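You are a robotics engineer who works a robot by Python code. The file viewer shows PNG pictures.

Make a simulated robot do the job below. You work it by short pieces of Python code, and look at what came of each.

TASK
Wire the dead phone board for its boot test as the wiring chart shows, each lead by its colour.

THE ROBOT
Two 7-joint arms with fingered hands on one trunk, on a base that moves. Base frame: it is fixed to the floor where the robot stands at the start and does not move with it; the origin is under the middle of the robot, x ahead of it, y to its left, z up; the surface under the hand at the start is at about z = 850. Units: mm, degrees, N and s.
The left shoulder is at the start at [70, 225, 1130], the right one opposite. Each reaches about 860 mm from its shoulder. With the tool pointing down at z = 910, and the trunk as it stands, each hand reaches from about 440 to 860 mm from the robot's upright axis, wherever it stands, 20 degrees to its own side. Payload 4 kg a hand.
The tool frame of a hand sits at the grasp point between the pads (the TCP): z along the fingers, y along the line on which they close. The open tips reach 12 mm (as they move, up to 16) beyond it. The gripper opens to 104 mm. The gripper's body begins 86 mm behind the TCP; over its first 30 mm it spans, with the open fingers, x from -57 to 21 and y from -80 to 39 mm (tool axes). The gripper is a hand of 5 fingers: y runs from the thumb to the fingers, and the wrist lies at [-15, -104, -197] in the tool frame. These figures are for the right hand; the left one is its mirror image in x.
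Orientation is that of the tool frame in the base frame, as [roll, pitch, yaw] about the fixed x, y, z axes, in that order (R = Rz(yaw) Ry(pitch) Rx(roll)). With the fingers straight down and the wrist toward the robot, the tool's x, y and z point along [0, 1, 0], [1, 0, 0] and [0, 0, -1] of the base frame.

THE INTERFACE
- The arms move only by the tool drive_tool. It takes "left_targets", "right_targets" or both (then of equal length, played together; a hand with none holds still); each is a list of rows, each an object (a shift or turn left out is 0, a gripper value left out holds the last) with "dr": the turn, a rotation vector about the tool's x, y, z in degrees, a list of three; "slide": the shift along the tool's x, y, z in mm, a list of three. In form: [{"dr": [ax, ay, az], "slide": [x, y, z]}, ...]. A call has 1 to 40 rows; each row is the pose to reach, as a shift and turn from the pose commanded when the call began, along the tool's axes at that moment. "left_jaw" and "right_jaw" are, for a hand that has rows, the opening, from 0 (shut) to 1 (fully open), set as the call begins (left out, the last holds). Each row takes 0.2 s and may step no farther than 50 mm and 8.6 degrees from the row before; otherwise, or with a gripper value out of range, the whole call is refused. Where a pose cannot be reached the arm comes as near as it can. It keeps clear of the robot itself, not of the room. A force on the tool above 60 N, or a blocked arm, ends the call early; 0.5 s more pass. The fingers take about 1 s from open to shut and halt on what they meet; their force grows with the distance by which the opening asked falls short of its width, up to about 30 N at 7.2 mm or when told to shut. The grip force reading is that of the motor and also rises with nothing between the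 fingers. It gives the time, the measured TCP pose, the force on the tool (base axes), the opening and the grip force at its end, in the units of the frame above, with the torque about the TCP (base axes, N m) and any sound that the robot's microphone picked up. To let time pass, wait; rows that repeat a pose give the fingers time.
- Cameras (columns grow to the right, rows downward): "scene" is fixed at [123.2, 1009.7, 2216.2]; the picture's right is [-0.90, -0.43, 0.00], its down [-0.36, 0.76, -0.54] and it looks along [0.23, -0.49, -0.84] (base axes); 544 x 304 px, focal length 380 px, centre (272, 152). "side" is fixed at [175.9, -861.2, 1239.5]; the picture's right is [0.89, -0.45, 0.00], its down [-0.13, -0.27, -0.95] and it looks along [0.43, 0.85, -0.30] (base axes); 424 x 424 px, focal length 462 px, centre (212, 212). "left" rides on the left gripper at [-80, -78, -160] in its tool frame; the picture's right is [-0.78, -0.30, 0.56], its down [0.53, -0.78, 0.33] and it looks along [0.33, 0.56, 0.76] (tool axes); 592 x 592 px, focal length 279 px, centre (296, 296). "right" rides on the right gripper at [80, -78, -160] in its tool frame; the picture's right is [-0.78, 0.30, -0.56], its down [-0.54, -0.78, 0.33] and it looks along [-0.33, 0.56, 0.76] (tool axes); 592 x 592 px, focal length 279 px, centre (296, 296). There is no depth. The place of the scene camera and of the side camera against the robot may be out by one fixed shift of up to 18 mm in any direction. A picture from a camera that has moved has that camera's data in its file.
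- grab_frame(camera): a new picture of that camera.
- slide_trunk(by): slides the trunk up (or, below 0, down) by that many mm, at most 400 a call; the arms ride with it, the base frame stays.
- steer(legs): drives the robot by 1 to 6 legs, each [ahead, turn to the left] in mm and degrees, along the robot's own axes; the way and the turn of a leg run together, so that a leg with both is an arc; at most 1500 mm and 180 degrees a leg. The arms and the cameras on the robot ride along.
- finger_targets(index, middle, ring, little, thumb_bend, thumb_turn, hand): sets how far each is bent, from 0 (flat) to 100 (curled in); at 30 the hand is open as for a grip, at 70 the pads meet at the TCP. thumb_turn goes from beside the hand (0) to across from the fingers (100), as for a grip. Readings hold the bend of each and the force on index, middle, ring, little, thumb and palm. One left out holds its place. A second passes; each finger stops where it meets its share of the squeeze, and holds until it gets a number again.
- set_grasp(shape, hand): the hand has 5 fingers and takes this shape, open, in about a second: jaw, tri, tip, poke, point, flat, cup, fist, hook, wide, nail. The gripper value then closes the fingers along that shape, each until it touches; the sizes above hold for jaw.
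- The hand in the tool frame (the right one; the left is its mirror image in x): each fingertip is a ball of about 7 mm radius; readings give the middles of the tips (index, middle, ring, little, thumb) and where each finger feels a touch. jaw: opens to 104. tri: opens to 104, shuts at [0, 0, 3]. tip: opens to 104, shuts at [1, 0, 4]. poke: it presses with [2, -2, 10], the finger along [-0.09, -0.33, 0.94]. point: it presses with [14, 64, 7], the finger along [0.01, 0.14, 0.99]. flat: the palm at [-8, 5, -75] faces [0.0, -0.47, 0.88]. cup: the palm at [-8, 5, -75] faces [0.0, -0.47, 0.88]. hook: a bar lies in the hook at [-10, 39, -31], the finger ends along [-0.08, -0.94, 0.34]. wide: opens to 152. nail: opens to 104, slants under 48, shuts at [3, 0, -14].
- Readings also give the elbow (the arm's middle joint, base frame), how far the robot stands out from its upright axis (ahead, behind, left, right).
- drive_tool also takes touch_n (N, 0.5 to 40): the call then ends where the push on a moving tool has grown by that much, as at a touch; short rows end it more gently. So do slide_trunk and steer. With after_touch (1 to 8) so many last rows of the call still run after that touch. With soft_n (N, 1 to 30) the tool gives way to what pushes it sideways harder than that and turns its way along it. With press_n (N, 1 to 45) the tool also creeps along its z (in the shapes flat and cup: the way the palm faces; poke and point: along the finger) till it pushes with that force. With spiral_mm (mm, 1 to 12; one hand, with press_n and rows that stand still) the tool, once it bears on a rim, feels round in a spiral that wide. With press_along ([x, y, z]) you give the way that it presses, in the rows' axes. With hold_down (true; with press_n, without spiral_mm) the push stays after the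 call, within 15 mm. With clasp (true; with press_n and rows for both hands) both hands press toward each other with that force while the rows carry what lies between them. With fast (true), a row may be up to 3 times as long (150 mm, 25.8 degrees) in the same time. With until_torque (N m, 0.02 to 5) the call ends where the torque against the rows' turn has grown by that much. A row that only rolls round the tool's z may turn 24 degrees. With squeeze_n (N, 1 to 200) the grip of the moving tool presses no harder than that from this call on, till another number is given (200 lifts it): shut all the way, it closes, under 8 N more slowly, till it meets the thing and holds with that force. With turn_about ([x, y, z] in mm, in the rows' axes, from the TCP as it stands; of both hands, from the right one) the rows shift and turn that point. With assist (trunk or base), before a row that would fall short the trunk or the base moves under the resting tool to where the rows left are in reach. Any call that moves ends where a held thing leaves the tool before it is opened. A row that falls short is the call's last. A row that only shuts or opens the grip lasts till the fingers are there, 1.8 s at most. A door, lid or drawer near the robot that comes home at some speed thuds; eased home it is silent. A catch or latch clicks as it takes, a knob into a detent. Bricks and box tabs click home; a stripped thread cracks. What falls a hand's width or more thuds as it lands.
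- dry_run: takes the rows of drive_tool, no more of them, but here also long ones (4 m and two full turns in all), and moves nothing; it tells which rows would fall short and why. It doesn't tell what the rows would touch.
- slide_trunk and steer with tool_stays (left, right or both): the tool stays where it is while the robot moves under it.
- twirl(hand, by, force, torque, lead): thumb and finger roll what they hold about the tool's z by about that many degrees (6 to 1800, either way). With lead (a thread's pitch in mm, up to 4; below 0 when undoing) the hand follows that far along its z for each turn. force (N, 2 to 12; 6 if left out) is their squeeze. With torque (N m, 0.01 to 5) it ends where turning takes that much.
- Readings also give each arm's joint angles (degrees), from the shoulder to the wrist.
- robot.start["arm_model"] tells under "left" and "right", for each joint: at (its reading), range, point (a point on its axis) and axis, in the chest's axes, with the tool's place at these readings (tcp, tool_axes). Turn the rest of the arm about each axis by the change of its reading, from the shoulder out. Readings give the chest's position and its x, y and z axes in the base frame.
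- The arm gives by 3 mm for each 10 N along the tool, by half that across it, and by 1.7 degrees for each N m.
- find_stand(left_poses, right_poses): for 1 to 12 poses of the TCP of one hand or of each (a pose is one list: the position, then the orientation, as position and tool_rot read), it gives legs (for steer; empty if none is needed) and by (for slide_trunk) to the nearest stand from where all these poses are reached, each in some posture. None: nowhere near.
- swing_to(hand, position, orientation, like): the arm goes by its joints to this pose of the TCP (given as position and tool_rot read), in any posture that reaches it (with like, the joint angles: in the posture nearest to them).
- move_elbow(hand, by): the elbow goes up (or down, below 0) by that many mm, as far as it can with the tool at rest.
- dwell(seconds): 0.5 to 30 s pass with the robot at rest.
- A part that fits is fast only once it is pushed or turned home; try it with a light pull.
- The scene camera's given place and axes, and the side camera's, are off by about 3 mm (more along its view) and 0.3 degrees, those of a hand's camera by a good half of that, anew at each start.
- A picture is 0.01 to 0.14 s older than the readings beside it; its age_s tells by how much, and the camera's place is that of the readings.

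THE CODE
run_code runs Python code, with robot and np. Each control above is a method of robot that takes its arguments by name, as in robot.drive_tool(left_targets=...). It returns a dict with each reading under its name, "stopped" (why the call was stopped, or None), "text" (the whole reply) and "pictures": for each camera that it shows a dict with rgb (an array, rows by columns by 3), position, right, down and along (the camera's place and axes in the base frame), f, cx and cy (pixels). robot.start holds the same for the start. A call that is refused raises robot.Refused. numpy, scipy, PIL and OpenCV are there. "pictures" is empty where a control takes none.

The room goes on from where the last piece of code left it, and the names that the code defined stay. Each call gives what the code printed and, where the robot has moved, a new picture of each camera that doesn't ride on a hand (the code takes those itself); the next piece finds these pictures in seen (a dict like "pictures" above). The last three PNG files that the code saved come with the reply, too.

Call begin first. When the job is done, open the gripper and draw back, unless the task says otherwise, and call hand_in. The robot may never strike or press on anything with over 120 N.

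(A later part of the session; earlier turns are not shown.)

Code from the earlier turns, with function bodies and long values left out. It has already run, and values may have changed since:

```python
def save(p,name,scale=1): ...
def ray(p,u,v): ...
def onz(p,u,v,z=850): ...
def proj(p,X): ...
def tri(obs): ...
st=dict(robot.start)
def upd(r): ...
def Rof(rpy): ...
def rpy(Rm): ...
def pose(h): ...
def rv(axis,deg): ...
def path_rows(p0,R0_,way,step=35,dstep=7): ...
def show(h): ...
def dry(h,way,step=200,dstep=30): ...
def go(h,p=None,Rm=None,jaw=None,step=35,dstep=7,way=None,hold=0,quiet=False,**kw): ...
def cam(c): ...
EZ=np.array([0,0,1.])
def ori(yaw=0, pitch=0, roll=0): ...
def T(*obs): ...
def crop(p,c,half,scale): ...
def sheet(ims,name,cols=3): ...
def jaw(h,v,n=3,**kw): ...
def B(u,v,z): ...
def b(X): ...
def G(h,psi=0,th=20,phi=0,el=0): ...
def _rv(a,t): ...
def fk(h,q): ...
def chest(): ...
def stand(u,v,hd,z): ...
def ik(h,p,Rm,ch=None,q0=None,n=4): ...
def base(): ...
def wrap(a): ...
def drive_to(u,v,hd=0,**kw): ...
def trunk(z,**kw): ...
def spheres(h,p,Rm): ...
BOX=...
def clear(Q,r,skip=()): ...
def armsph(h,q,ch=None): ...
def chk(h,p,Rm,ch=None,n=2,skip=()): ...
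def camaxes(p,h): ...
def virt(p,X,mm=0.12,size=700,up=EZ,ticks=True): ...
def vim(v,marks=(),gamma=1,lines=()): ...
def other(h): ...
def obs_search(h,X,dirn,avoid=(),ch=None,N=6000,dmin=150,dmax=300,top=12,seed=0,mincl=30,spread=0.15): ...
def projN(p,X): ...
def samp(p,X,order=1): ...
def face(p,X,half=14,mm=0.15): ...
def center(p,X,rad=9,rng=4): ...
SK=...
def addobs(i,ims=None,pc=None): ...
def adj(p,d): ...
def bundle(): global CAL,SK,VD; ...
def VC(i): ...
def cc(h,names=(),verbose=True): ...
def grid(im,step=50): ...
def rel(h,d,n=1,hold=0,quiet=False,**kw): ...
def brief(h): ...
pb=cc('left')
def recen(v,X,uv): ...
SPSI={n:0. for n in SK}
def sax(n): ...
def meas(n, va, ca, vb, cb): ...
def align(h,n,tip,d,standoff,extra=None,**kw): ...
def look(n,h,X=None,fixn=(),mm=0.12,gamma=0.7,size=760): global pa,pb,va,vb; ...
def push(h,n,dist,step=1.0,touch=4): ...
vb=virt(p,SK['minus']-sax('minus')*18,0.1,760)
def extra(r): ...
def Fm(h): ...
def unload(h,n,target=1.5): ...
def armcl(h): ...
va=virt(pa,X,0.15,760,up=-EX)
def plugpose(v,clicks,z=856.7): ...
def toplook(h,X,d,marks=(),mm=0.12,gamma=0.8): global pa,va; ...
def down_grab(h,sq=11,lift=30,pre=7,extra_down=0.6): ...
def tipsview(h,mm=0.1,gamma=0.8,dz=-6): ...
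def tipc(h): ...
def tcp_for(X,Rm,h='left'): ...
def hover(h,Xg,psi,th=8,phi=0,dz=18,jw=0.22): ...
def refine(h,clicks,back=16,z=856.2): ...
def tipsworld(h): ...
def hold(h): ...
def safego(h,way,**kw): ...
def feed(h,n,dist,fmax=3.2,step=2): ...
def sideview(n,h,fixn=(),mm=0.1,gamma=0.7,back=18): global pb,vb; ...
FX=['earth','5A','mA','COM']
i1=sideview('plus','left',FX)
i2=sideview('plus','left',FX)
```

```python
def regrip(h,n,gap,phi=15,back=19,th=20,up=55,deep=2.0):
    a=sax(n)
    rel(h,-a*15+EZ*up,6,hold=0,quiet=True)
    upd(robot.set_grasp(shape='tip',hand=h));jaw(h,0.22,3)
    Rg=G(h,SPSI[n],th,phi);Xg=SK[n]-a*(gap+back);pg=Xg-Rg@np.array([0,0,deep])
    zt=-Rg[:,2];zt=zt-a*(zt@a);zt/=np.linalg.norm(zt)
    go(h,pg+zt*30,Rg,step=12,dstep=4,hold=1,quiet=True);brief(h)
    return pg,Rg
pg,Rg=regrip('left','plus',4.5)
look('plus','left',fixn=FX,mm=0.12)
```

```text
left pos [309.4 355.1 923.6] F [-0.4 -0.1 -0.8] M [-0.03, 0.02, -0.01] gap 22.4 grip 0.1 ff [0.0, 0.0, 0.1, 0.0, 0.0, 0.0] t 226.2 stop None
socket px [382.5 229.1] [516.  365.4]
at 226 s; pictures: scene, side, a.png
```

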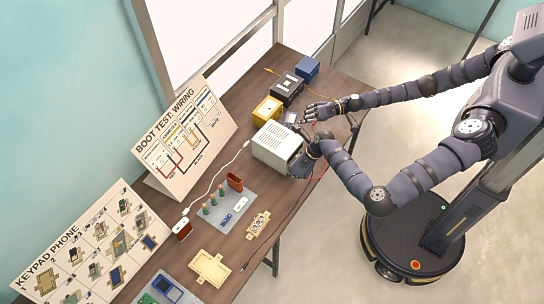

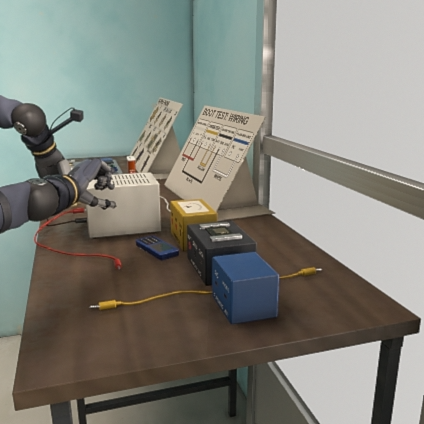

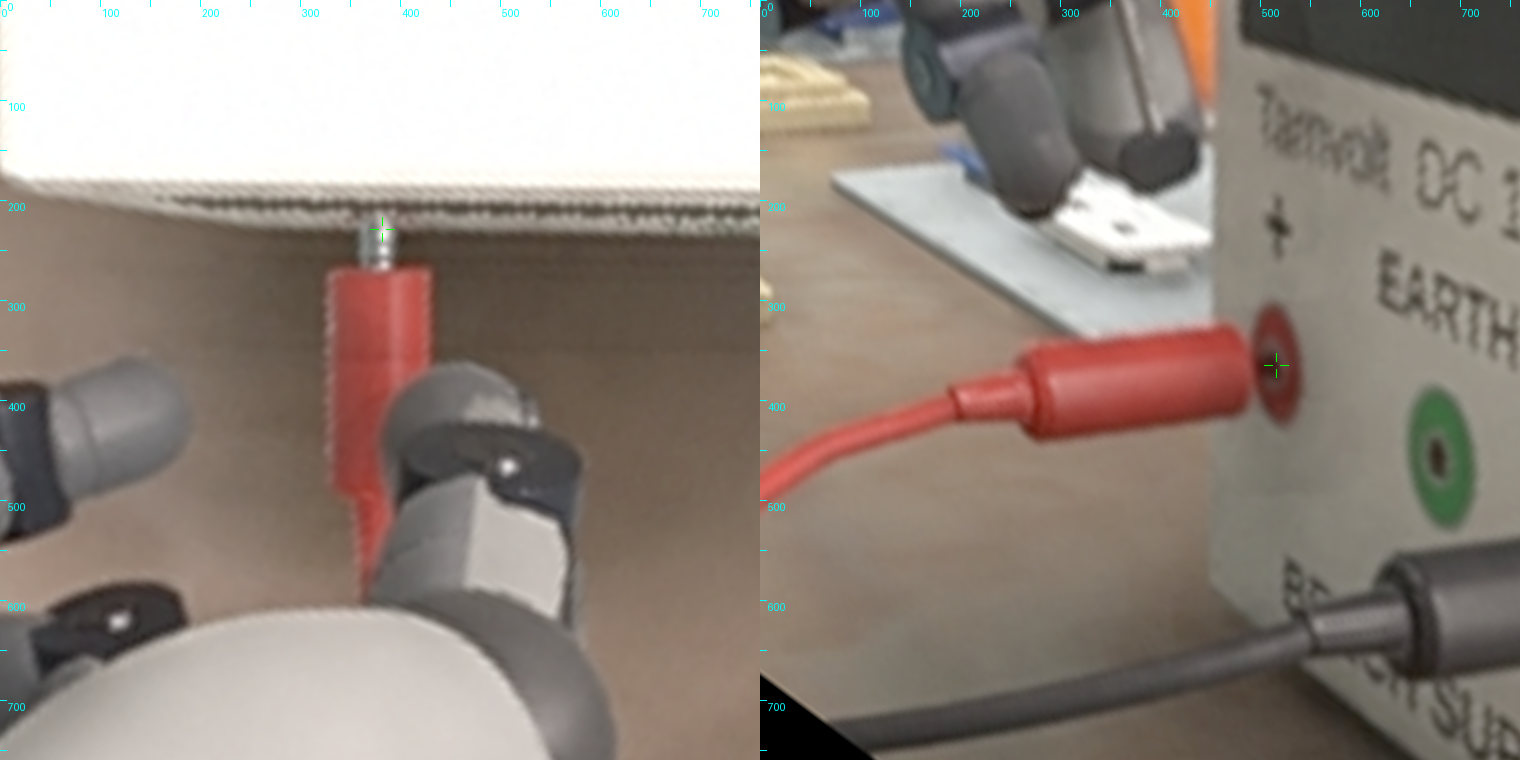

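```python
def heard(r): return [l for l in r['text'].split('\n') if l.startswith('heard')]
def grip2(h,pg,Rg,sq=20):
    go(h,pg,Rg,step=6,hold=1,quiet=True,touch_n=4);brief(h)
    e=pg-pose(h)[0]
    if np.linalg.norm(e)>1.2: rel(h,e*0.6,1,hold=1,quiet=True)
    jaw(h,0.0,1,squeeze_n=sq);jaw(h,0.0,4);brief(h);hold(h)
def seat(h,n,fmax=20,maxd=26,step=2):
    a=sax(n);p0=pose(h)[0];g0=st[h+'_finger_gap'];snap=False;done=0
    while done<maxd:
        F=np.array(st.get(h+'_mean force',st[h+'_wrist_force']));lat=F-a*(F@a)
        corr=lat*0.3 if np.linalg.norm(lat)>0.8 else 0*lat
        r=rel(h,a*step+corr,2,hold=2,touch_n=8,quiet=True);done+=step;hd=heard(r)
        print('  ',b(pose(h)[0]-p0),'F',Fm(h),'ff',st[h+'_finger forces'],st[h+'_finger_gap'],hd,(r['stopped'] or '')[:30])
        if hd: snap=True;break
        if r['stopped'] or -Fm(h)[0]>fmax or abs(st[h+'_finger_gap']-g0)>1.5: break
    if snap:
        r=rel(h,a*2,2,hold=2,quiet=True);print('   after',b(pose(h)[0]-p0),Fm(h),heard(r))
    return snap
grip2('left',pg,Rg)
ok=seat('left','plus')
look('plus','left',fixn=FX,mm=0.1)
```

```text
left pos [309.7 345.6 895.5] F [-0.7 -0.3 -0.8] M [-0.01, -0.02, -0.02] gap 22.4 grip 0.0 ff [0.1, 0.0, 0.1, 0.1, 0.1, 0.0] t 227.8 stop None
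left pos [309.3 345.9 895.6] F [-0.5  0.6 -1.4] M [0.01, -0.01, 0.04] gap 6.3 grip 20.2 ff [18.7, 0.1, 0.1, 0.0, 17.7, 0.1] t 230.5 stop None
   gap 6.3 grip 20.2 ff 18.7 17.7 [-2.3, 9.7, 4.7] [-1.2, -9.6, 2.3] [[-2.4, 6.1, 3.7], None, None, None, [-1.2, -6.0, 3.6]]
   [ 0.8 -0.1 -0.2] F [-2.6  0.4 -0.2] ff [19.1, 0.0, 0.0, 0.0, 18.6, 0.0] 6.3 [] 
   [2.8 2.3 0.1] F [-5.2  0.2  0. ] ff [19.3, 0.0, 0.0, 0.0, 18.6, 0.0] 6.3 [] 
   [ 3.5  2.3 -0.2] F [-7.7  0.7 -0.3] ff [19.0, 0.1, 0.0, 0.0, 18.4, 0.0] 6.5 [] 
   [2.8 1.6 1.4] F [-10.    0.8   0.8] ff [19.0, 0.0, 0.0, 0.0, 18.3, 0.1] 6.5 [] 
   [6.1 2.1 0.2] F [-8.6  0.2 -0.2] ff [18.8, 0.0, 0.0, 0.0, 18.3, 0.0] 6.5 ['heard: snap'] 
   after [8.2 1.1 0.9] [-9.  -0.1  0.3] []
socket px [383.1 198.8] [542.9 362.3]
at 236 s; pictures: scene, side, a.png
```

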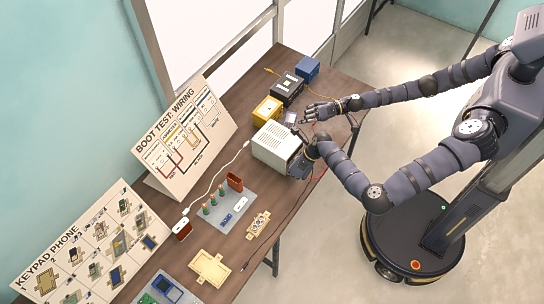

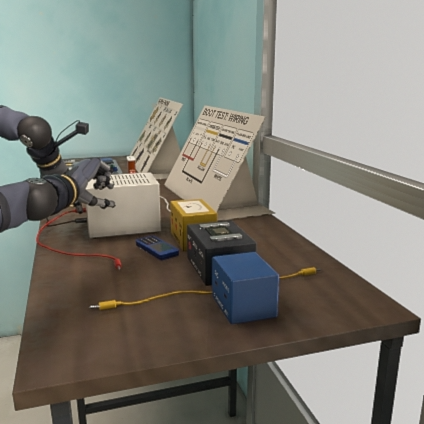

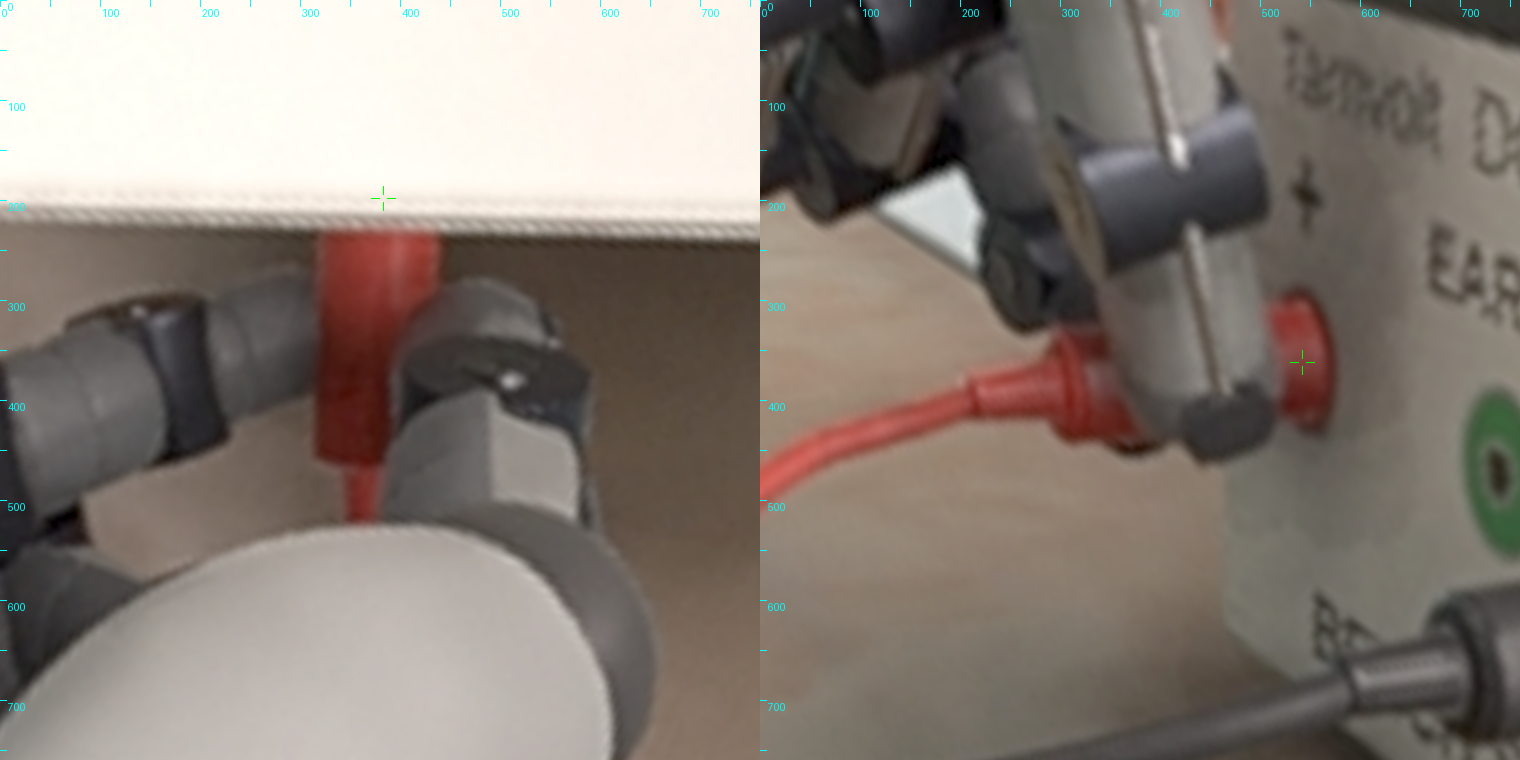

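```python
def finish(h,n,ftop=13,up=None):
    a=sax(n)
    for i in range(4):
        if -Fm(h)[0]>ftop-1: break
        r=rel(h,a*1.5,2,hold=2,quiet=True);print('   push',Fm(h),heard(r))
    for i in range(7):
        f=Fm(h)[0]
        if f>1.6: break
        r=rel(h,-a*min(7,max(0.8,(2.2-f)*0.55)),2,hold=3,quiet=True);print('   pull',Fm(h),heard(r))
    rel(h,a*1.2,1,hold=1,quiet=True)
    jaw(h,0.22,3);brief(h)
    Rg=pose(h)[1];zt=-Rg[:,2];zt=zt-a*(zt@a);zt/=np.linalg.norm(zt)
    r=rel(h,zt*45-a*8,5,hold=1,touch_n=4)
finish('left','plus')
look('plus','left',fixn=FX,mm=0.1);save(pb,'r.png',1.5)
```

```text
push [-11.    0.8   1.2] []
   push [-13.5  -0.4   1. ] []
   pull [-4.1  0.5  0.6] []
   pull [1.1 0.  0.1] []
   pull [ 4.4 -0.2  0.1] []
left pos [313.6 347.6 897.6] F [-0.6  0.2  0. ] M [0.01, -0.02, 0.01] gap 22.0 grip 0.0 ff [0.0, 0.0, 0.1, 0.0, 0.0, 0.0] t 244.5 stop None
left pos [306.6 359.9 939.2] F [-0.5  0.7  0.2] M [-0.02, -0.01, -0.01] gap 22.0 grip 0.0 ff [0.1, 0.1, 0.1, 0.0, 0.0, 0.0] t 246.9 stop None
socket px [383.1 199.1] [543.2 362.3]
at 247 s; pictures: scene, side, a.png, r.png
```

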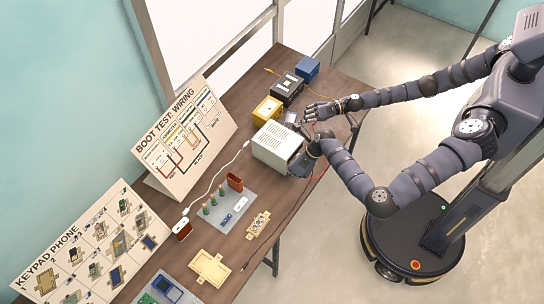

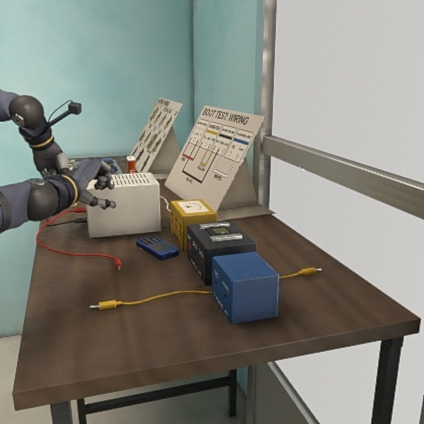

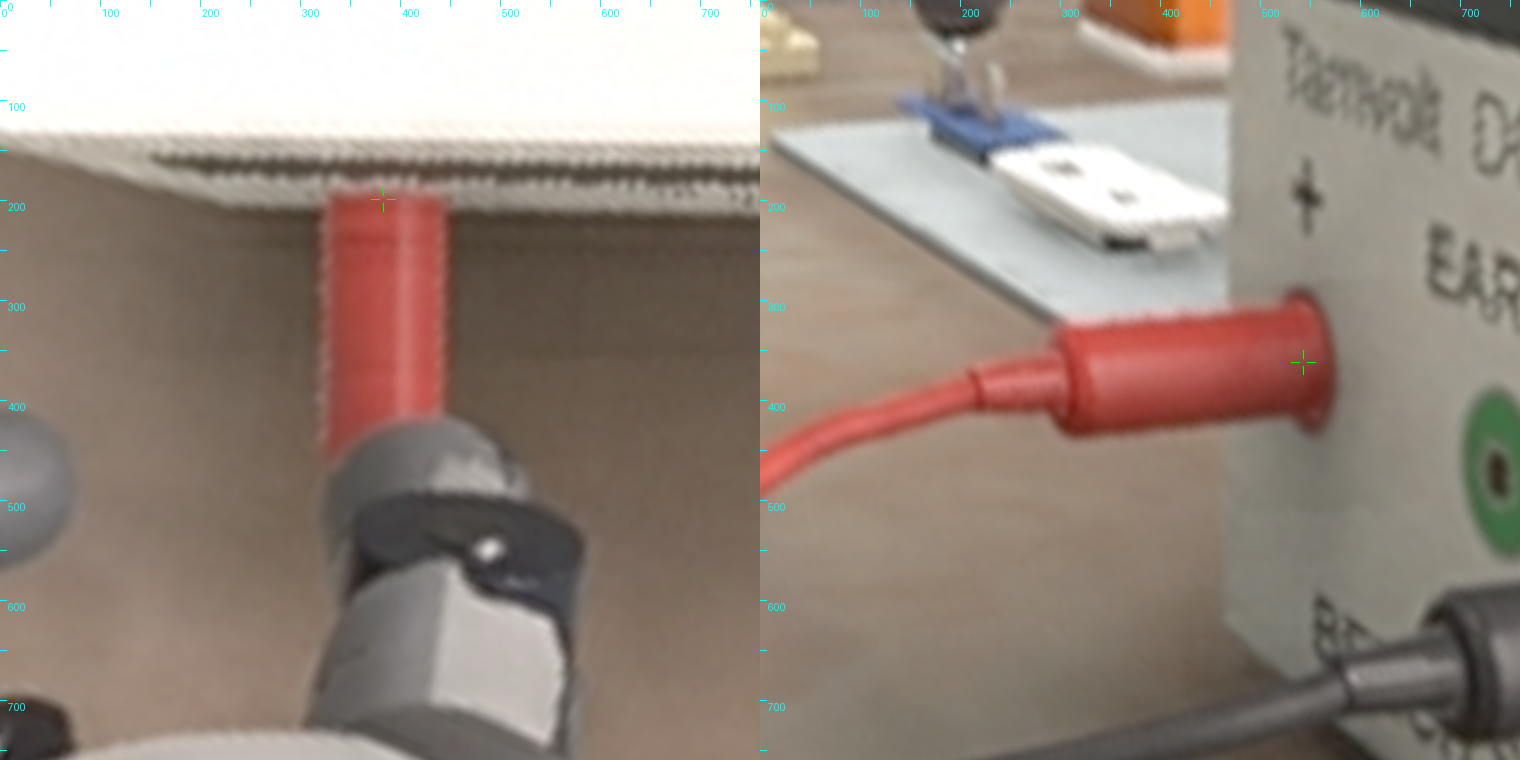

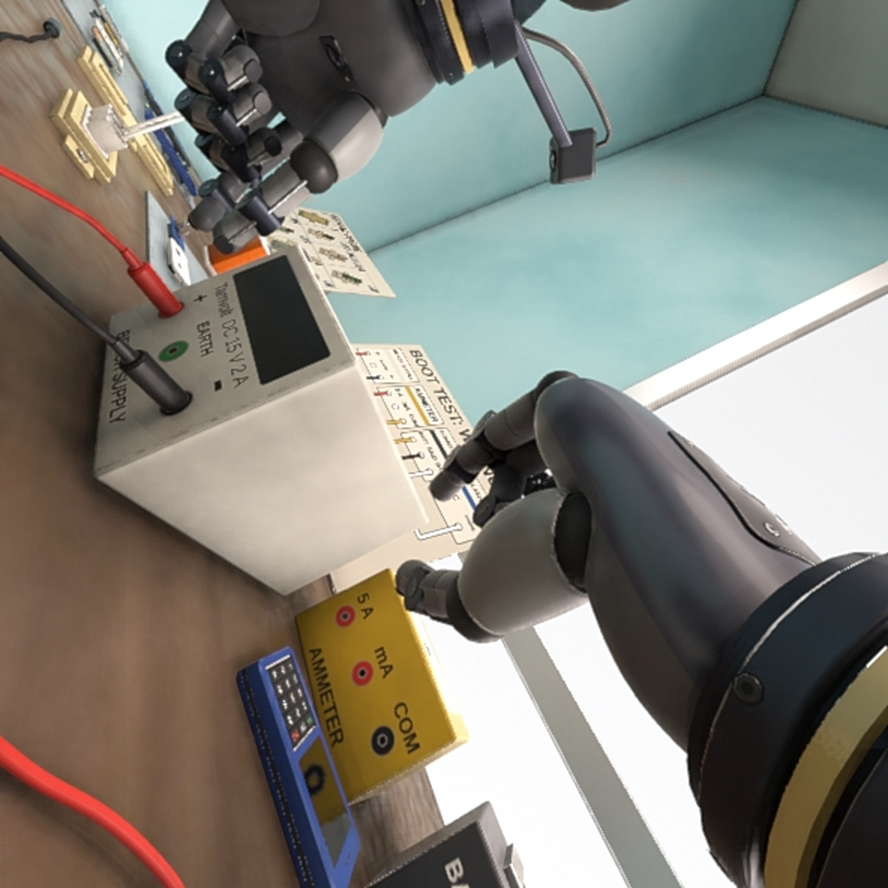

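```python
p,Rm=pose('right')
safego('right',[(p+B(-20,-70,70),Rm),(B(300,-300,1120),ori(10,30))])
safego('left',[(B(280,340,1020),pose('left')[1]),(B(330,110,1020),G('left',-80,12,0))])
pa=cc('left');save(pa,'l.png',2)
HS=np.array([(0,-15,3,8),(0,-27,-17,8.5),(0,-42,-50,13),(0,-45,-80,20),(1,14,4,7.5),(3,22,-11,7.5),(6,31,-37,8.5),(9,30,-57,9),(12,27,-78,12),
(-9,30,-23,8),(-9,4,-28,8),(-27,26,-25,8),(-26,-2,-32,8),(-44,18,-32,8),(-36,-3,-40,8),(-47,18,-80,12),(-15,-10,-105,35),(-15,-45,-130,38),(-15,-68,-150,42),(-15,-104,-197,52),(80,-78,-160,20),(50,-80,-165,8)],float)
BOX['supply']=([333,235,850],[500,366,974])
Rt=G('left',0,10,-32);pt=B(505,210.5,888.5)-Rt@[0,0,4]
for su,sv,hd,z in[(-150,-200,0,1250),(-100,-300,0,1250),(-100,-300,20,1250),(-100,-200,20,1250),(-150,-200,30,1200),(-100,-400,30,1250),(-100,-300,45,1250),(-100,-150,45,1250),(-100,-60,30,1250)]:
    ch=stand(su,sv,hd,z);print(su,sv,hd,z,chk('left',pt,Rt,ch,n=3))
```

```text
right pos [244.9, -344.8, 1120.0] rot [150.2, -0.1, 90.5] F [0.2, -0.1, 0.1] gap 29.0 grip 0.0 ff [0.1, 0.0, 0.0, 0.0, 0.0, 0.0] q [61.1, 72.4, -70.4, 130.3, 18.2, -50.4, 70.5] elb [-169.4, -575.8, 1246.9] t 250.4 stop None
   err [-0.9  1.   0. ] 0.2
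   armcl (354.9, 'table', 4)
left pos [345.2, 54.5, 1019.4] rot [-180.0, 12.2, 90.7] F [-0.5, 0.0, 0.0] gap 22.0 grip 0.1 ff [0.1, 0.1, 0.0, 0.1, 0.0, 0.1] q [66.8, 48.6, -76.7, 108.3, 42.0, -68.0, 78.3] elb [104.1, 386.9, 1213.6] t 253.9 stop None
   err [ 1.5  1.1 -0.6] 0.4
   armcl (225.3, 'supply', 4)
-150 -200 0 1250 ({'q': array([ 40.,   2.,  -6.,  53., -64., -86.,  96.]), 'err': 0.0, 'margin': 25, 'elb': array([ 145.,   36., 1009.]), 'wr': array([455.,  18., 999.])}, 'hand', (4.3, 'supply', 9), 'arm', (44.9, 'fix', 4))
-100 -300 0 1250 ({'q': array([ 30.,   8.,   5.,  68., -62., -78.,  86.]), 'err': 0.0, 'margin': 31, 'elb': array([149., -25., 976.]), 'wr': array([455.,  18., 999.])}, 'hand', (4.3, 'supply', 9), 'arm', (44.4, 'fix', 4))
-100 -300 20 1250 ({'q': array([ 55.,   1., -49.,  33., -31., -81., 108.]), 'err': 0.0, 'margin': 24, 'elb': array([ 154.,   23., 1073.]), 'wr': array([455.,  18., 999.])}, 'hand', (4.3, 'supply', 9), 'arm', (40.8, 'fix', 4))
-100 -200 20 1250 ({'q': array([ 53.,  -6., -53.,  37., -31., -92., 110.]), 'err': 0.1, 'margin': 17, 'elb': array([ 158.,   81., 1064.]), 'wr': array([455.,  18., 999.])}, 'hand', (4.3, 'supply', 9), 'arm', (42.0, 'fix', 4))
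-150 -200 30 1200 ({'q': array([ 70., -23., -89.,  12.,   6., -76., 114.]), 'err': 32.6, 'margin': 0, 'elb': array([ 113.,   41., 1099.]), 'wr': array([ 410.,   29., 1009.])}, 'hand', (4.3, 'supply', 9), 'arm', (84.1, 'fix', 4))
-100 -400 30 1250 ({'q': array([ 65.,  -8., -41.,   7., -42., -55., 111.]), 'err': 32.4, 'margin': 5, 'elb': array([ 138.,  -73., 1126.]), 'wr': array([ 412.,   19., 1010.])}, 'hand', (4.3, 'supply', 9), 'arm', (83.9, 'fix', 4))
-100 -300 45 1250 ({'q': array([ 65., -23., -90.,  16.,  -1., -62., 115.]), 'err': 59.5, 'margin': 0, 'elb': array([  84.,   -6., 1125.]), 'wr': array([ 374.,   30., 1018.])}, 'hand', (4.3, 'supply', 9), 'arm', (113.5, 'phone', 4))
-100 -150 45 1250 ({'q': array([ 60., -23., -90.,  38.,  -4., -81., 117.]), 'err': 67.4, 'margin': 0, 'elb': array([  76.,  136., 1104.]), 'wr': array([ 365.,   55., 1020.])}, 'hand', (4.3, 'supply', 9), 'arm', (113.7, 'phone', 4))
-100 -60 30 1250 ({'q': array([ 61., -23., -90.,  33.,   1., -96., 122.]), 'err': 34.0, 'margin': 0, 'elb': array([ 146.,  171., 1106.]), 'wr': array([ 412.,   41., 1014.])}, 'hand', (4.3, 'supply', 9), 'arm', (84.6, 'fix', 4))
at 254 s; pictures: scene, side, l.png
```

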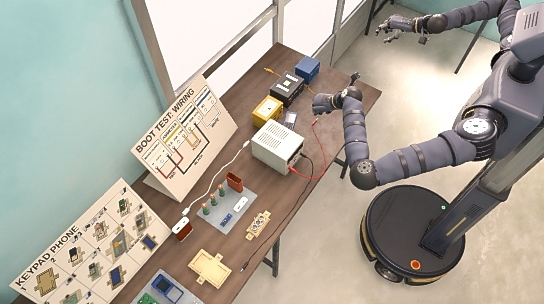

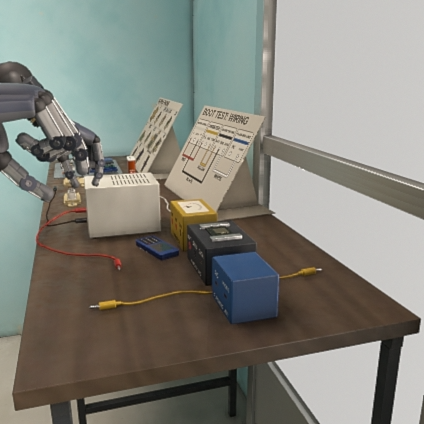

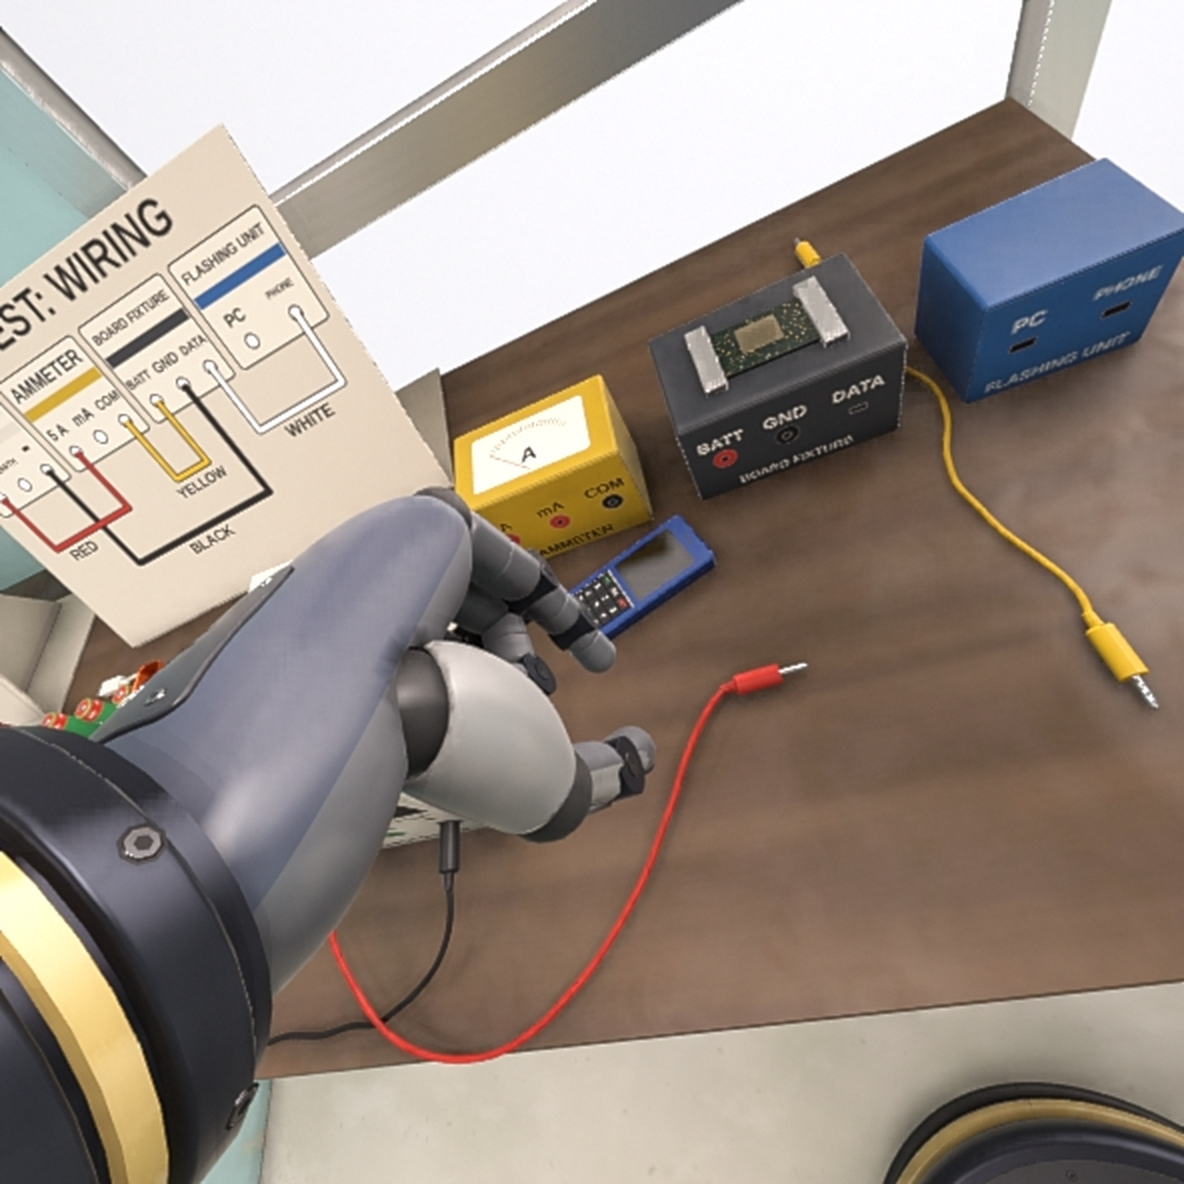

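```python
t=onz(pa,806/2,665/2,856);f_=onz(pa,779/2,674/2,856);k_=onz(pa,737/2,685/2,856);print(b(t),b(f_),b(k_))
d=(t-k_)/np.linalg.norm(t-k_);psi=np.degrees(np.arctan2(*b(d)[[1,0]]));Xg=f_-15*d;print(psi)
go('left',B(250,150,1080),G('left',-80,12,0),quiet=True)
drive_to(-130,-240,0);trunk(1260)
Rg=G('left',psi,8,0)
safego('left',[(tcp_for(Xg+[0,0,100],Rg),Rg)])
hover('left',Xg,psi,th=8,dz=20,jw=0.24)
sheet([toplook('left',Xg,d)],'a.png')
```

```text
[381.   38.7 856. ] [380.   54.9 856. ] [380.2  80.5 856. ]
-88.91289030730964
legs [[0.0, -56.51088348540074], [215.33625077107624, 0.0], [0.0, 56.42595641675004]] base [-129.4 -239.6    0.1 1299.7] None
trunk [-130.1 -239.3    0.  1262.7] None
left pos [384.6, 6.8, 959.9] rot [-179.8, 8.2, 81.5] F [0.7, 0.8, 1.3] gap 22.0 grip 0.1 ff [0.0, 0.0, 0.0, 0.0, 0.1, 0.0] q [58.7, 74.6, -75.0, 115.8, 51.0, -49.4, 56.4] elb [85.2, 292.7, 1213.3] t 264.5 stop None
   err [-1.6  0.6  0.1] 0.3
   armcl (172.7, 'supply', 4)
left pos [380.7  71.6 878.1] F [-0.3 -0.6  0.1] M [0.0, 0.01, 0.04] gap 23.3 grip 0.1 ff [0.0, 0.1, 0.1, 0.0, 0.0, 0.0] t 267.1 stop None
at 267 s; pictures: scene, side, a.png
```

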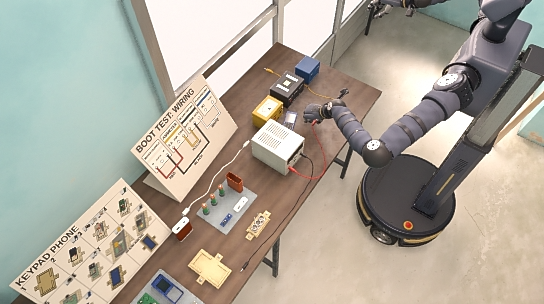

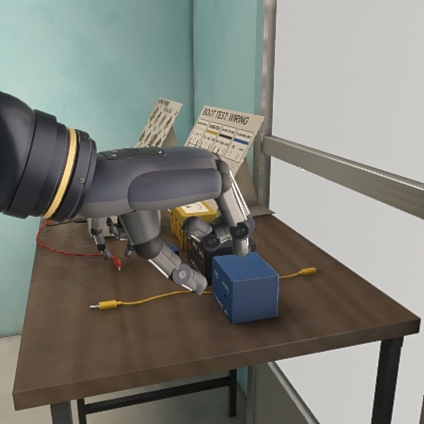

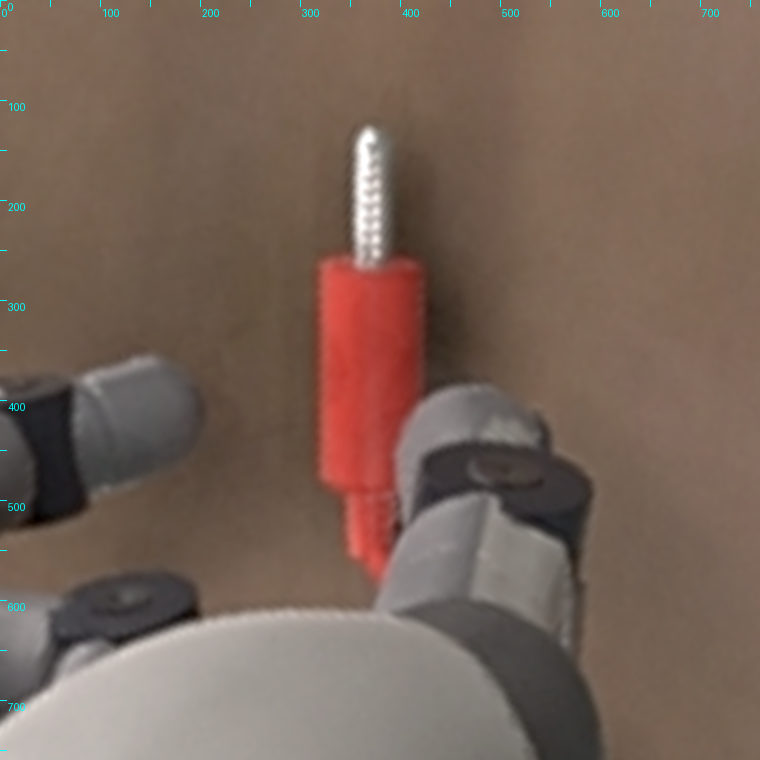

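```python
def pick(h,pre,sq=6,press=3.5,lift=15):
    rel(h,[0,0,-pre],2,hold=1,quiet=True)
    r=rel(h,[0,0,-16],16,touch_n=2);print('   touch',st.get(h+'_touch'))
    dn=(pose(h)[1].T@np.array([0,0,-1.])).tolist()
    r=upd(robot.drive_tool(**{h+'_targets':[{'slide':[0,0,0]}]*3},press_n=press,press_along=dn));brief(h);print('   touch',st.get(h+'_touch'))
    r=upd(robot.drive_tool(**{h+'_targets':[{'slide':[0,0,0]}]*5,h+'_jaw':0.0},squeeze_n=sq,press_n=press,press_along=dn));brief(h);hold(h)
    if lift:
        rel(h,[0,0,lift+1],3,hold=1);hold(h)
Xg,d=refine('left',[(370,127),(372,265),(372,485)],back=16)
pick('left',9)
ims=[toplook('left',Xg+[0,0,15],d)]
upd(robot.dwell(seconds=4));hold('left')
ims+=[toplook('left',Xg+[0,0,15],d)]
sheet(ims,'a.png')
```

```text
pts [[381.4, 39.8, 856.2], [380.9, 56.0, 856.2], [380.4, 83.3, 856.2]] psi -88.7
corr [-0.2  0.9  0. ]
left pos [382.2  72.2 861.5] F [-0.2  0.2  1.1] M [0.02, -0.01, 0.01] gap 23.4 grip 0.0 ff [0.0, 0.1, 0.0, 0.0, 0.3, 0.0] t 270.9 stop stopped in row 10 (left hand): the force on the tool changed by as much as was asked; the commanded pose now lies on the row's line, as far along as the tool got
   touch [None, None, None, None, [5.6, -21.7, 11.9]]
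left pos [382.4  72.1 861.4] F [-0.4  0.   3.6] M [0.04, 0.04, -0.01] gap 23.5 grip 0.0 ff [1.1, 0.0, 0.0, 0.1, 3.2, 0.0] t 271.6 stop None
   touch [[1.1, 20.9, 11.8], None, None, None, [5.8, -22.4, 10.7]]
left pos [381.1  71.7 861.5] F [-0.6 -0.   3.4] M [0.01, 0.06, 0.01] gap 9.4 grip 6.1 ff [5.4, 0.0, 0.0, 0.0, 6.6, 0.0] t 273.1 stop None
   gap 9.4 grip 6.1 ff 5.4 6.6 [-1.1, 7.8, 3.9] [0.0, -12.9, 1.3] [[-0.4, 3.2, 5.1], None, None, None, [0.6, -10.2, 6.3]]
left pos [382.   71.8 875.8] F [ 0.4  0.7 -0.2] M [0.03, 0.01, 0.02] gap 9.3 grip 5.4 ff [4.5, 0.0, 0.1, 0.0, 4.5, 0.0] t 274.1 stop None
   gap 9.3 grip 5.4 ff 4.5 4.5 [-0.5, 8.6, 4.2] [0.0, -12.9, 1.3] [[-0.2, 3.6, 4.8], None, None, None, [0.3, -7.4, 3.9]]
   gap 8.3 grip 5.7 ff 4.6 4.7 [-0.5, 8.6, 4.2] [-1.2, -12.7, 2.3] [[-0.6, 4.8, 5.5], None, None, None, [-0.7, -6.9, 3.8]]
at 278 s; pictures: scene, side, a.png
```

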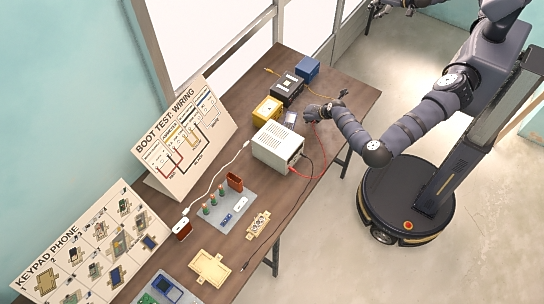

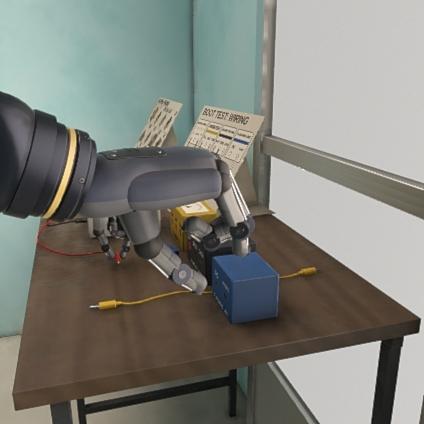

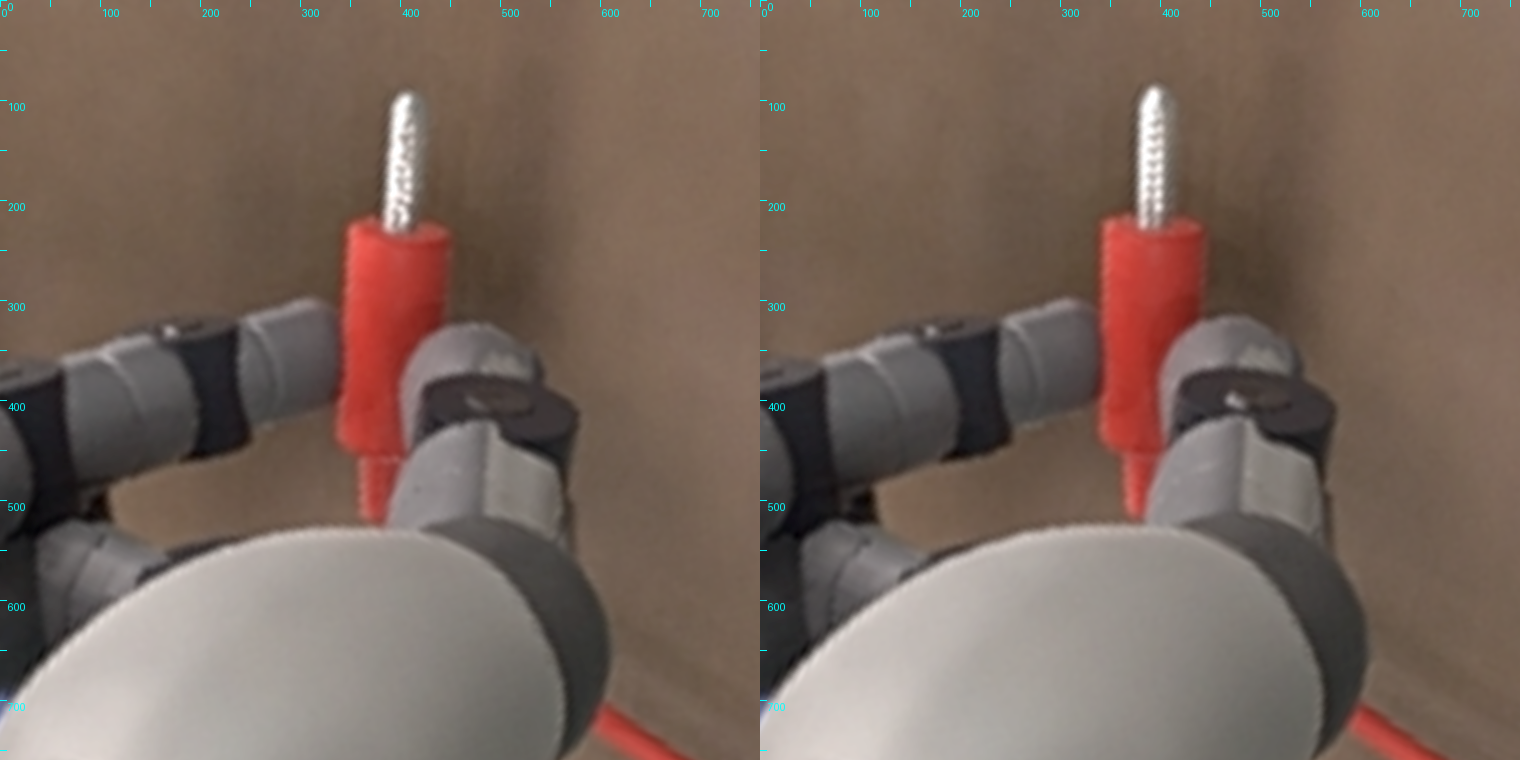

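```python
upd(robot.dwell(seconds=3));hold('left')
R1_=G('left',-45,8,-12);R2_=G('left',0,8,-32)
way=[(tcp_for(B(390,120,895),R1_),R1_),(tcp_for(B(420,195,895),R2_),R2_)]
print(dry('left',way+[(tcp_for(B(505,210.5,888.5),R2_),R2_)]))
safego('left',way[:1],step=6,dstep=3);hold('left')
safego('left',way[1:],step=6,dstep=3,hold=1);hold('left')
pa=cc('left',['mA','5A']);save(pa,'l.png',2)
```

```text
gap 8.7 grip 5.7 ff 4.9 5.2 [-0.4, 7.9, 4.6] [0.0, -13.5, 3.8] [[-0.5, 4.3, 4.8], None, None, None, [0.1, -8.2, 3.6]]
every row is in reach
left fingertips at the last pose, as now bent (base frame): [[535.0, 130.0, 893.0], [511.0, 93.0, 939.0], [492.0, 91.0, 941.0], [480.0, 92.0, 944.0], [531.0, 112.0, 882.0]]
left pos [403.5, 53.7, 900.8] rot [167.8, 7.7, 124.0] F [-0.6, -0.7, 0.2] gap 8.7 grip 6.2 ff [4.8, 0.1, 0.1, 0.0, 5.1, 0.0] q [42.1, 62.9, -70.0, 114.7, 10.8, -80.6, 108.5] elb [102.1, 255.4, 1144.6] t 284.8 stop None
   err [-0.1  0.4  2.1] 0.3
   armcl (162.8, 'supply', 3)
   gap 8.7 grip 6.2 ff 4.8 5.1 [-0.4, 7.9, 4.6] [0.0, -13.5, 3.8] [[-1.7, 4.0, 5.1], None, None, None, [0.3, -7.6, 3.9]]
left pos [446.8, 120.0, 896.1] rot [148.2, 6.7, 165.8] F [0.6, 0.0, -0.3] gap 8.7 grip 5.7 ff [4.8, 0.0, 0.1, 0.0, 5.0, 0.0] q [46.2, 39.9, -68.7, 83.0, -0.9, -114.9, 122.9] elb [165.3, 160.5, 1084.0] t 288.5 stop None
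   err [ 1.  -0.3 -2.1] 0.6
   armcl (103.6, 'table', 4)
   gap 8.7 grip 5.7 ff 4.8 5.0 [-0.4, 7.9, 4.6] [0.0, -13.5, 3.8] [[-1.7, 4.3, 4.8], None, None, None, [0.0, -8.6, 4.6]]
   left mA 0.69 [ 0.  -2.9  2.7];   left 5A 0.65 [ 0.  -4.5  3. ];
at 289 s; pictures: scene, side, l.png
```

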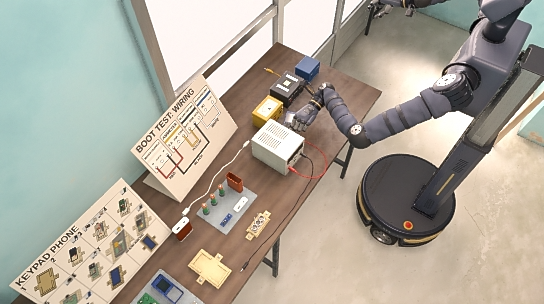

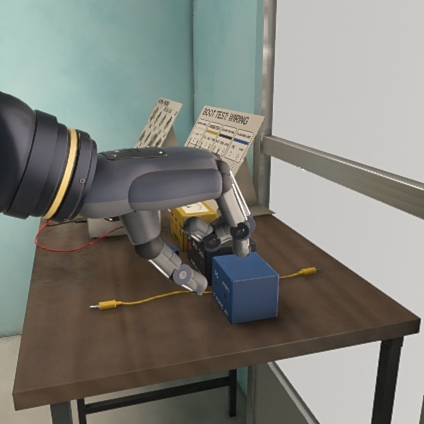

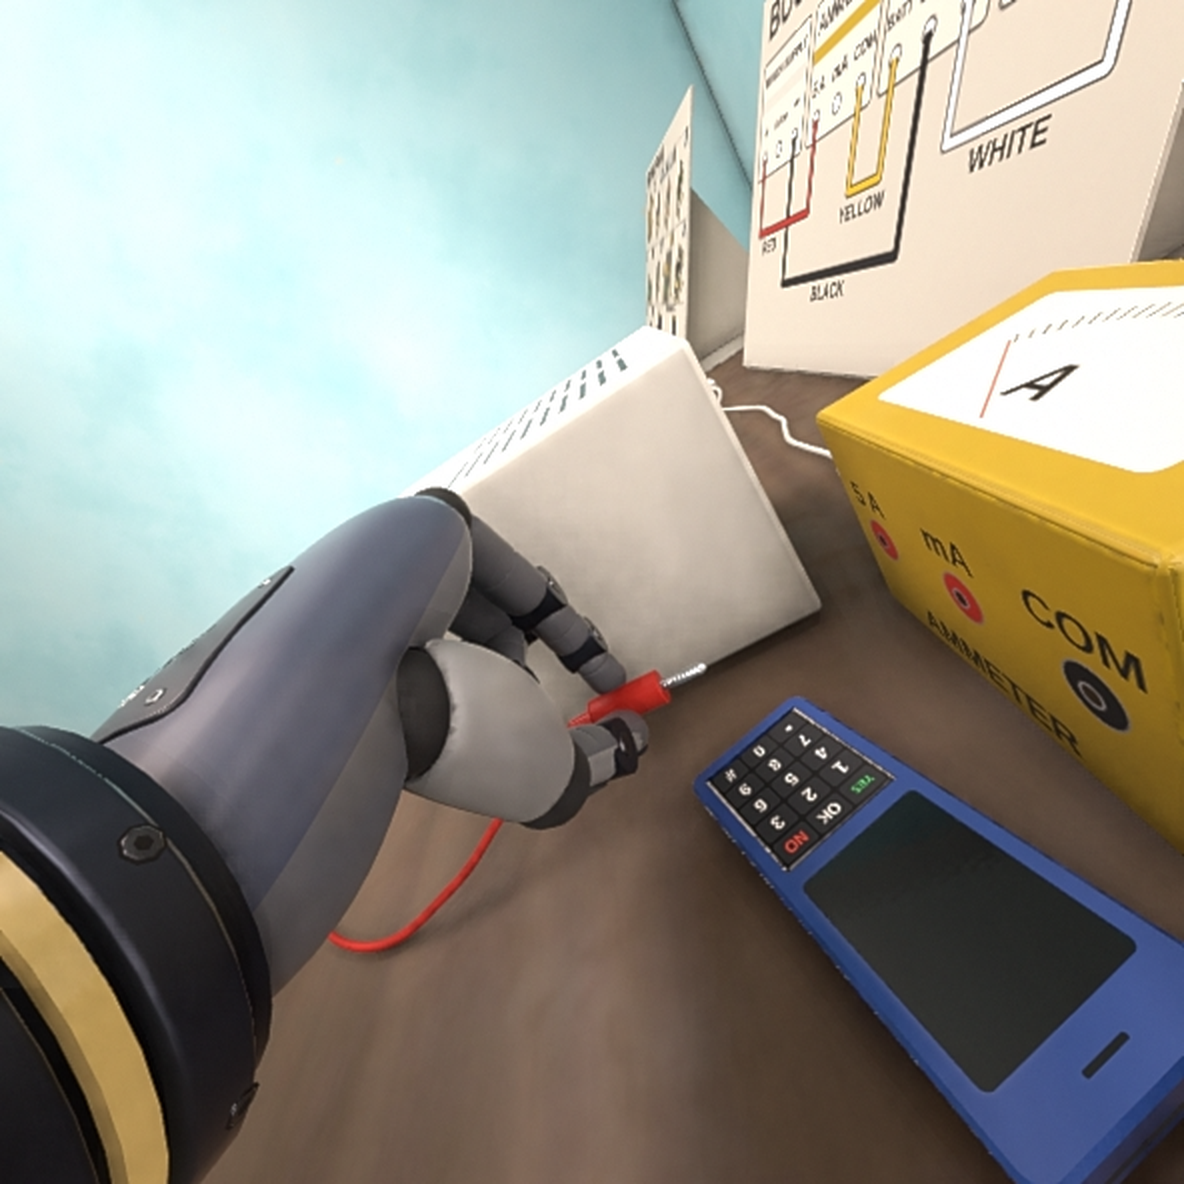

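```python
r=upd(robot.move_elbow(hand='left',by=-35));show('left');hold('left');print(armcl('left'))
av=[pose('left'),(tcp_for(B(505,210.5,888.5),R2_),R2_)]
def obs2(h,X,dirn,av,**kw):
    return obs_search(h,X,dirn,av,**kw)
for dn in[B(-1,-0.45,0.12),B(-0.5,-0.2,1),B(-0.2,-1,0.15)]:
    print(b(dn));oo=obs_search('right',B(480,205,890),dn,av,N=7000,top=25,dmin=180,dmax=420,mincl=22)
    if oo: print('ok')
```

```text
left pos [446.5, 120.1, 896.3] rot [148.2, 6.6, 165.8] F [0.4, -0.1, 0.6] gap 8.8 grip 5.7 ff [4.7, 0.1, 0.0, 0.0, 5.0, 0.0] q [37.0, 35.8, -53.3, 82.9, -14.2, -113.6, 113.3] elb [141.1, 145.7, 1049.6] t 289.4 stop None
   gap 8.8 grip 5.7 ff 4.7 5.0 [-0.4, 7.9, 4.6] [0.0, -13.5, 3.8] [[-1.3, 3.6, 4.4], None, None, None, [-0.6, -8.3, 4.2]]
(103.9, 'table', 4)
[-1.  -0.5  0.1]
[-0.5 -0.2  1. ]
[-0.2 -1.   0.1]
425 tcp [564.8 -70.8 985.1] rpy [125.   29.8 146.8] {'q': array([ 60.,  -0., -74.,  38.,  -4.,  33.,  30.]), 'err': 0.0, 'margin': 23, 'elb': array([ 230., -444., 1103.]), 'wr': array([ 476., -273., 1017.])} cl 32 67.5 cam [ 418.1 -198.6  969.6] [-190.3 -105.9]
523 tcp [ 581.2  -19.9 1043.4] rpy [147.3  31.4 164.1] {'q': array([ 76., -16., -77.,  16., -37.,  41.,  65.]), 'err': 0.6, 'margin': 7, 'elb': array([ 246., -355., 1194.]), 'wr': array([ 515., -208., 1145.])} cl 43 160.4 cam [ 448.8 -158.4 1080.5] [-165.8  -98.5]
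ok
at 289 s; pictures: scene, side
```

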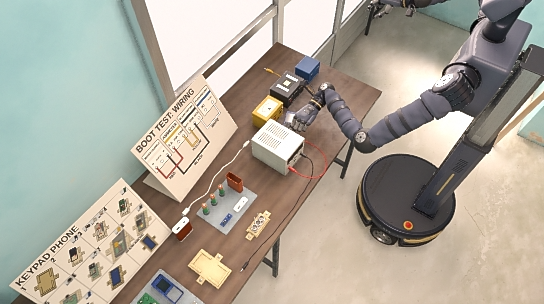

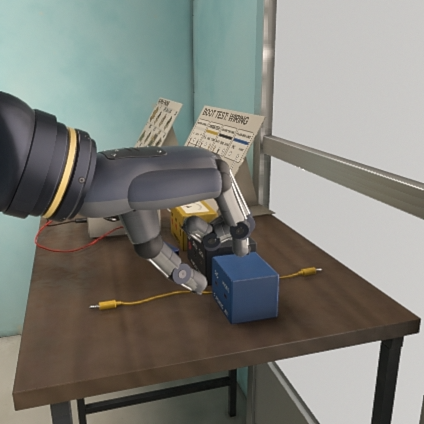

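```python
p,Rm=oo[0];p=p+B(-10,-10,8);OBS_5A=(p,Rm)
safego('right',[(B(450,-400,1100),ori(20,35)),(p+B(-15,-60,50),Rm),(p,Rm)])
look('5A','left',X=B(478,200,892),fixn=[],mm=0.16);save(pb,'r.png',2)
```

```text
right pos [533.0, -172.7, 994.8] rot [125.0, 29.8, 146.9] F [1.1, -1.0, -0.3] gap 29.0 grip 0.0 ff [0.1, 0.0, 0.0, 0.0, 0.0, 0.1] q [57.9, 3.8, -69.8, 46.6, -13.0, 29.7, 36.1] elb [140.6, -496.0, 1091.2] t 293.0 stop None
   err [-0.5 -0.5  1.7] 0.1
   armcl (83.5, 'flash', 4)
socket px [362.  107.6] [641.5 376.8]
at 293 s; pictures: scene, side, a.png, r.png
```

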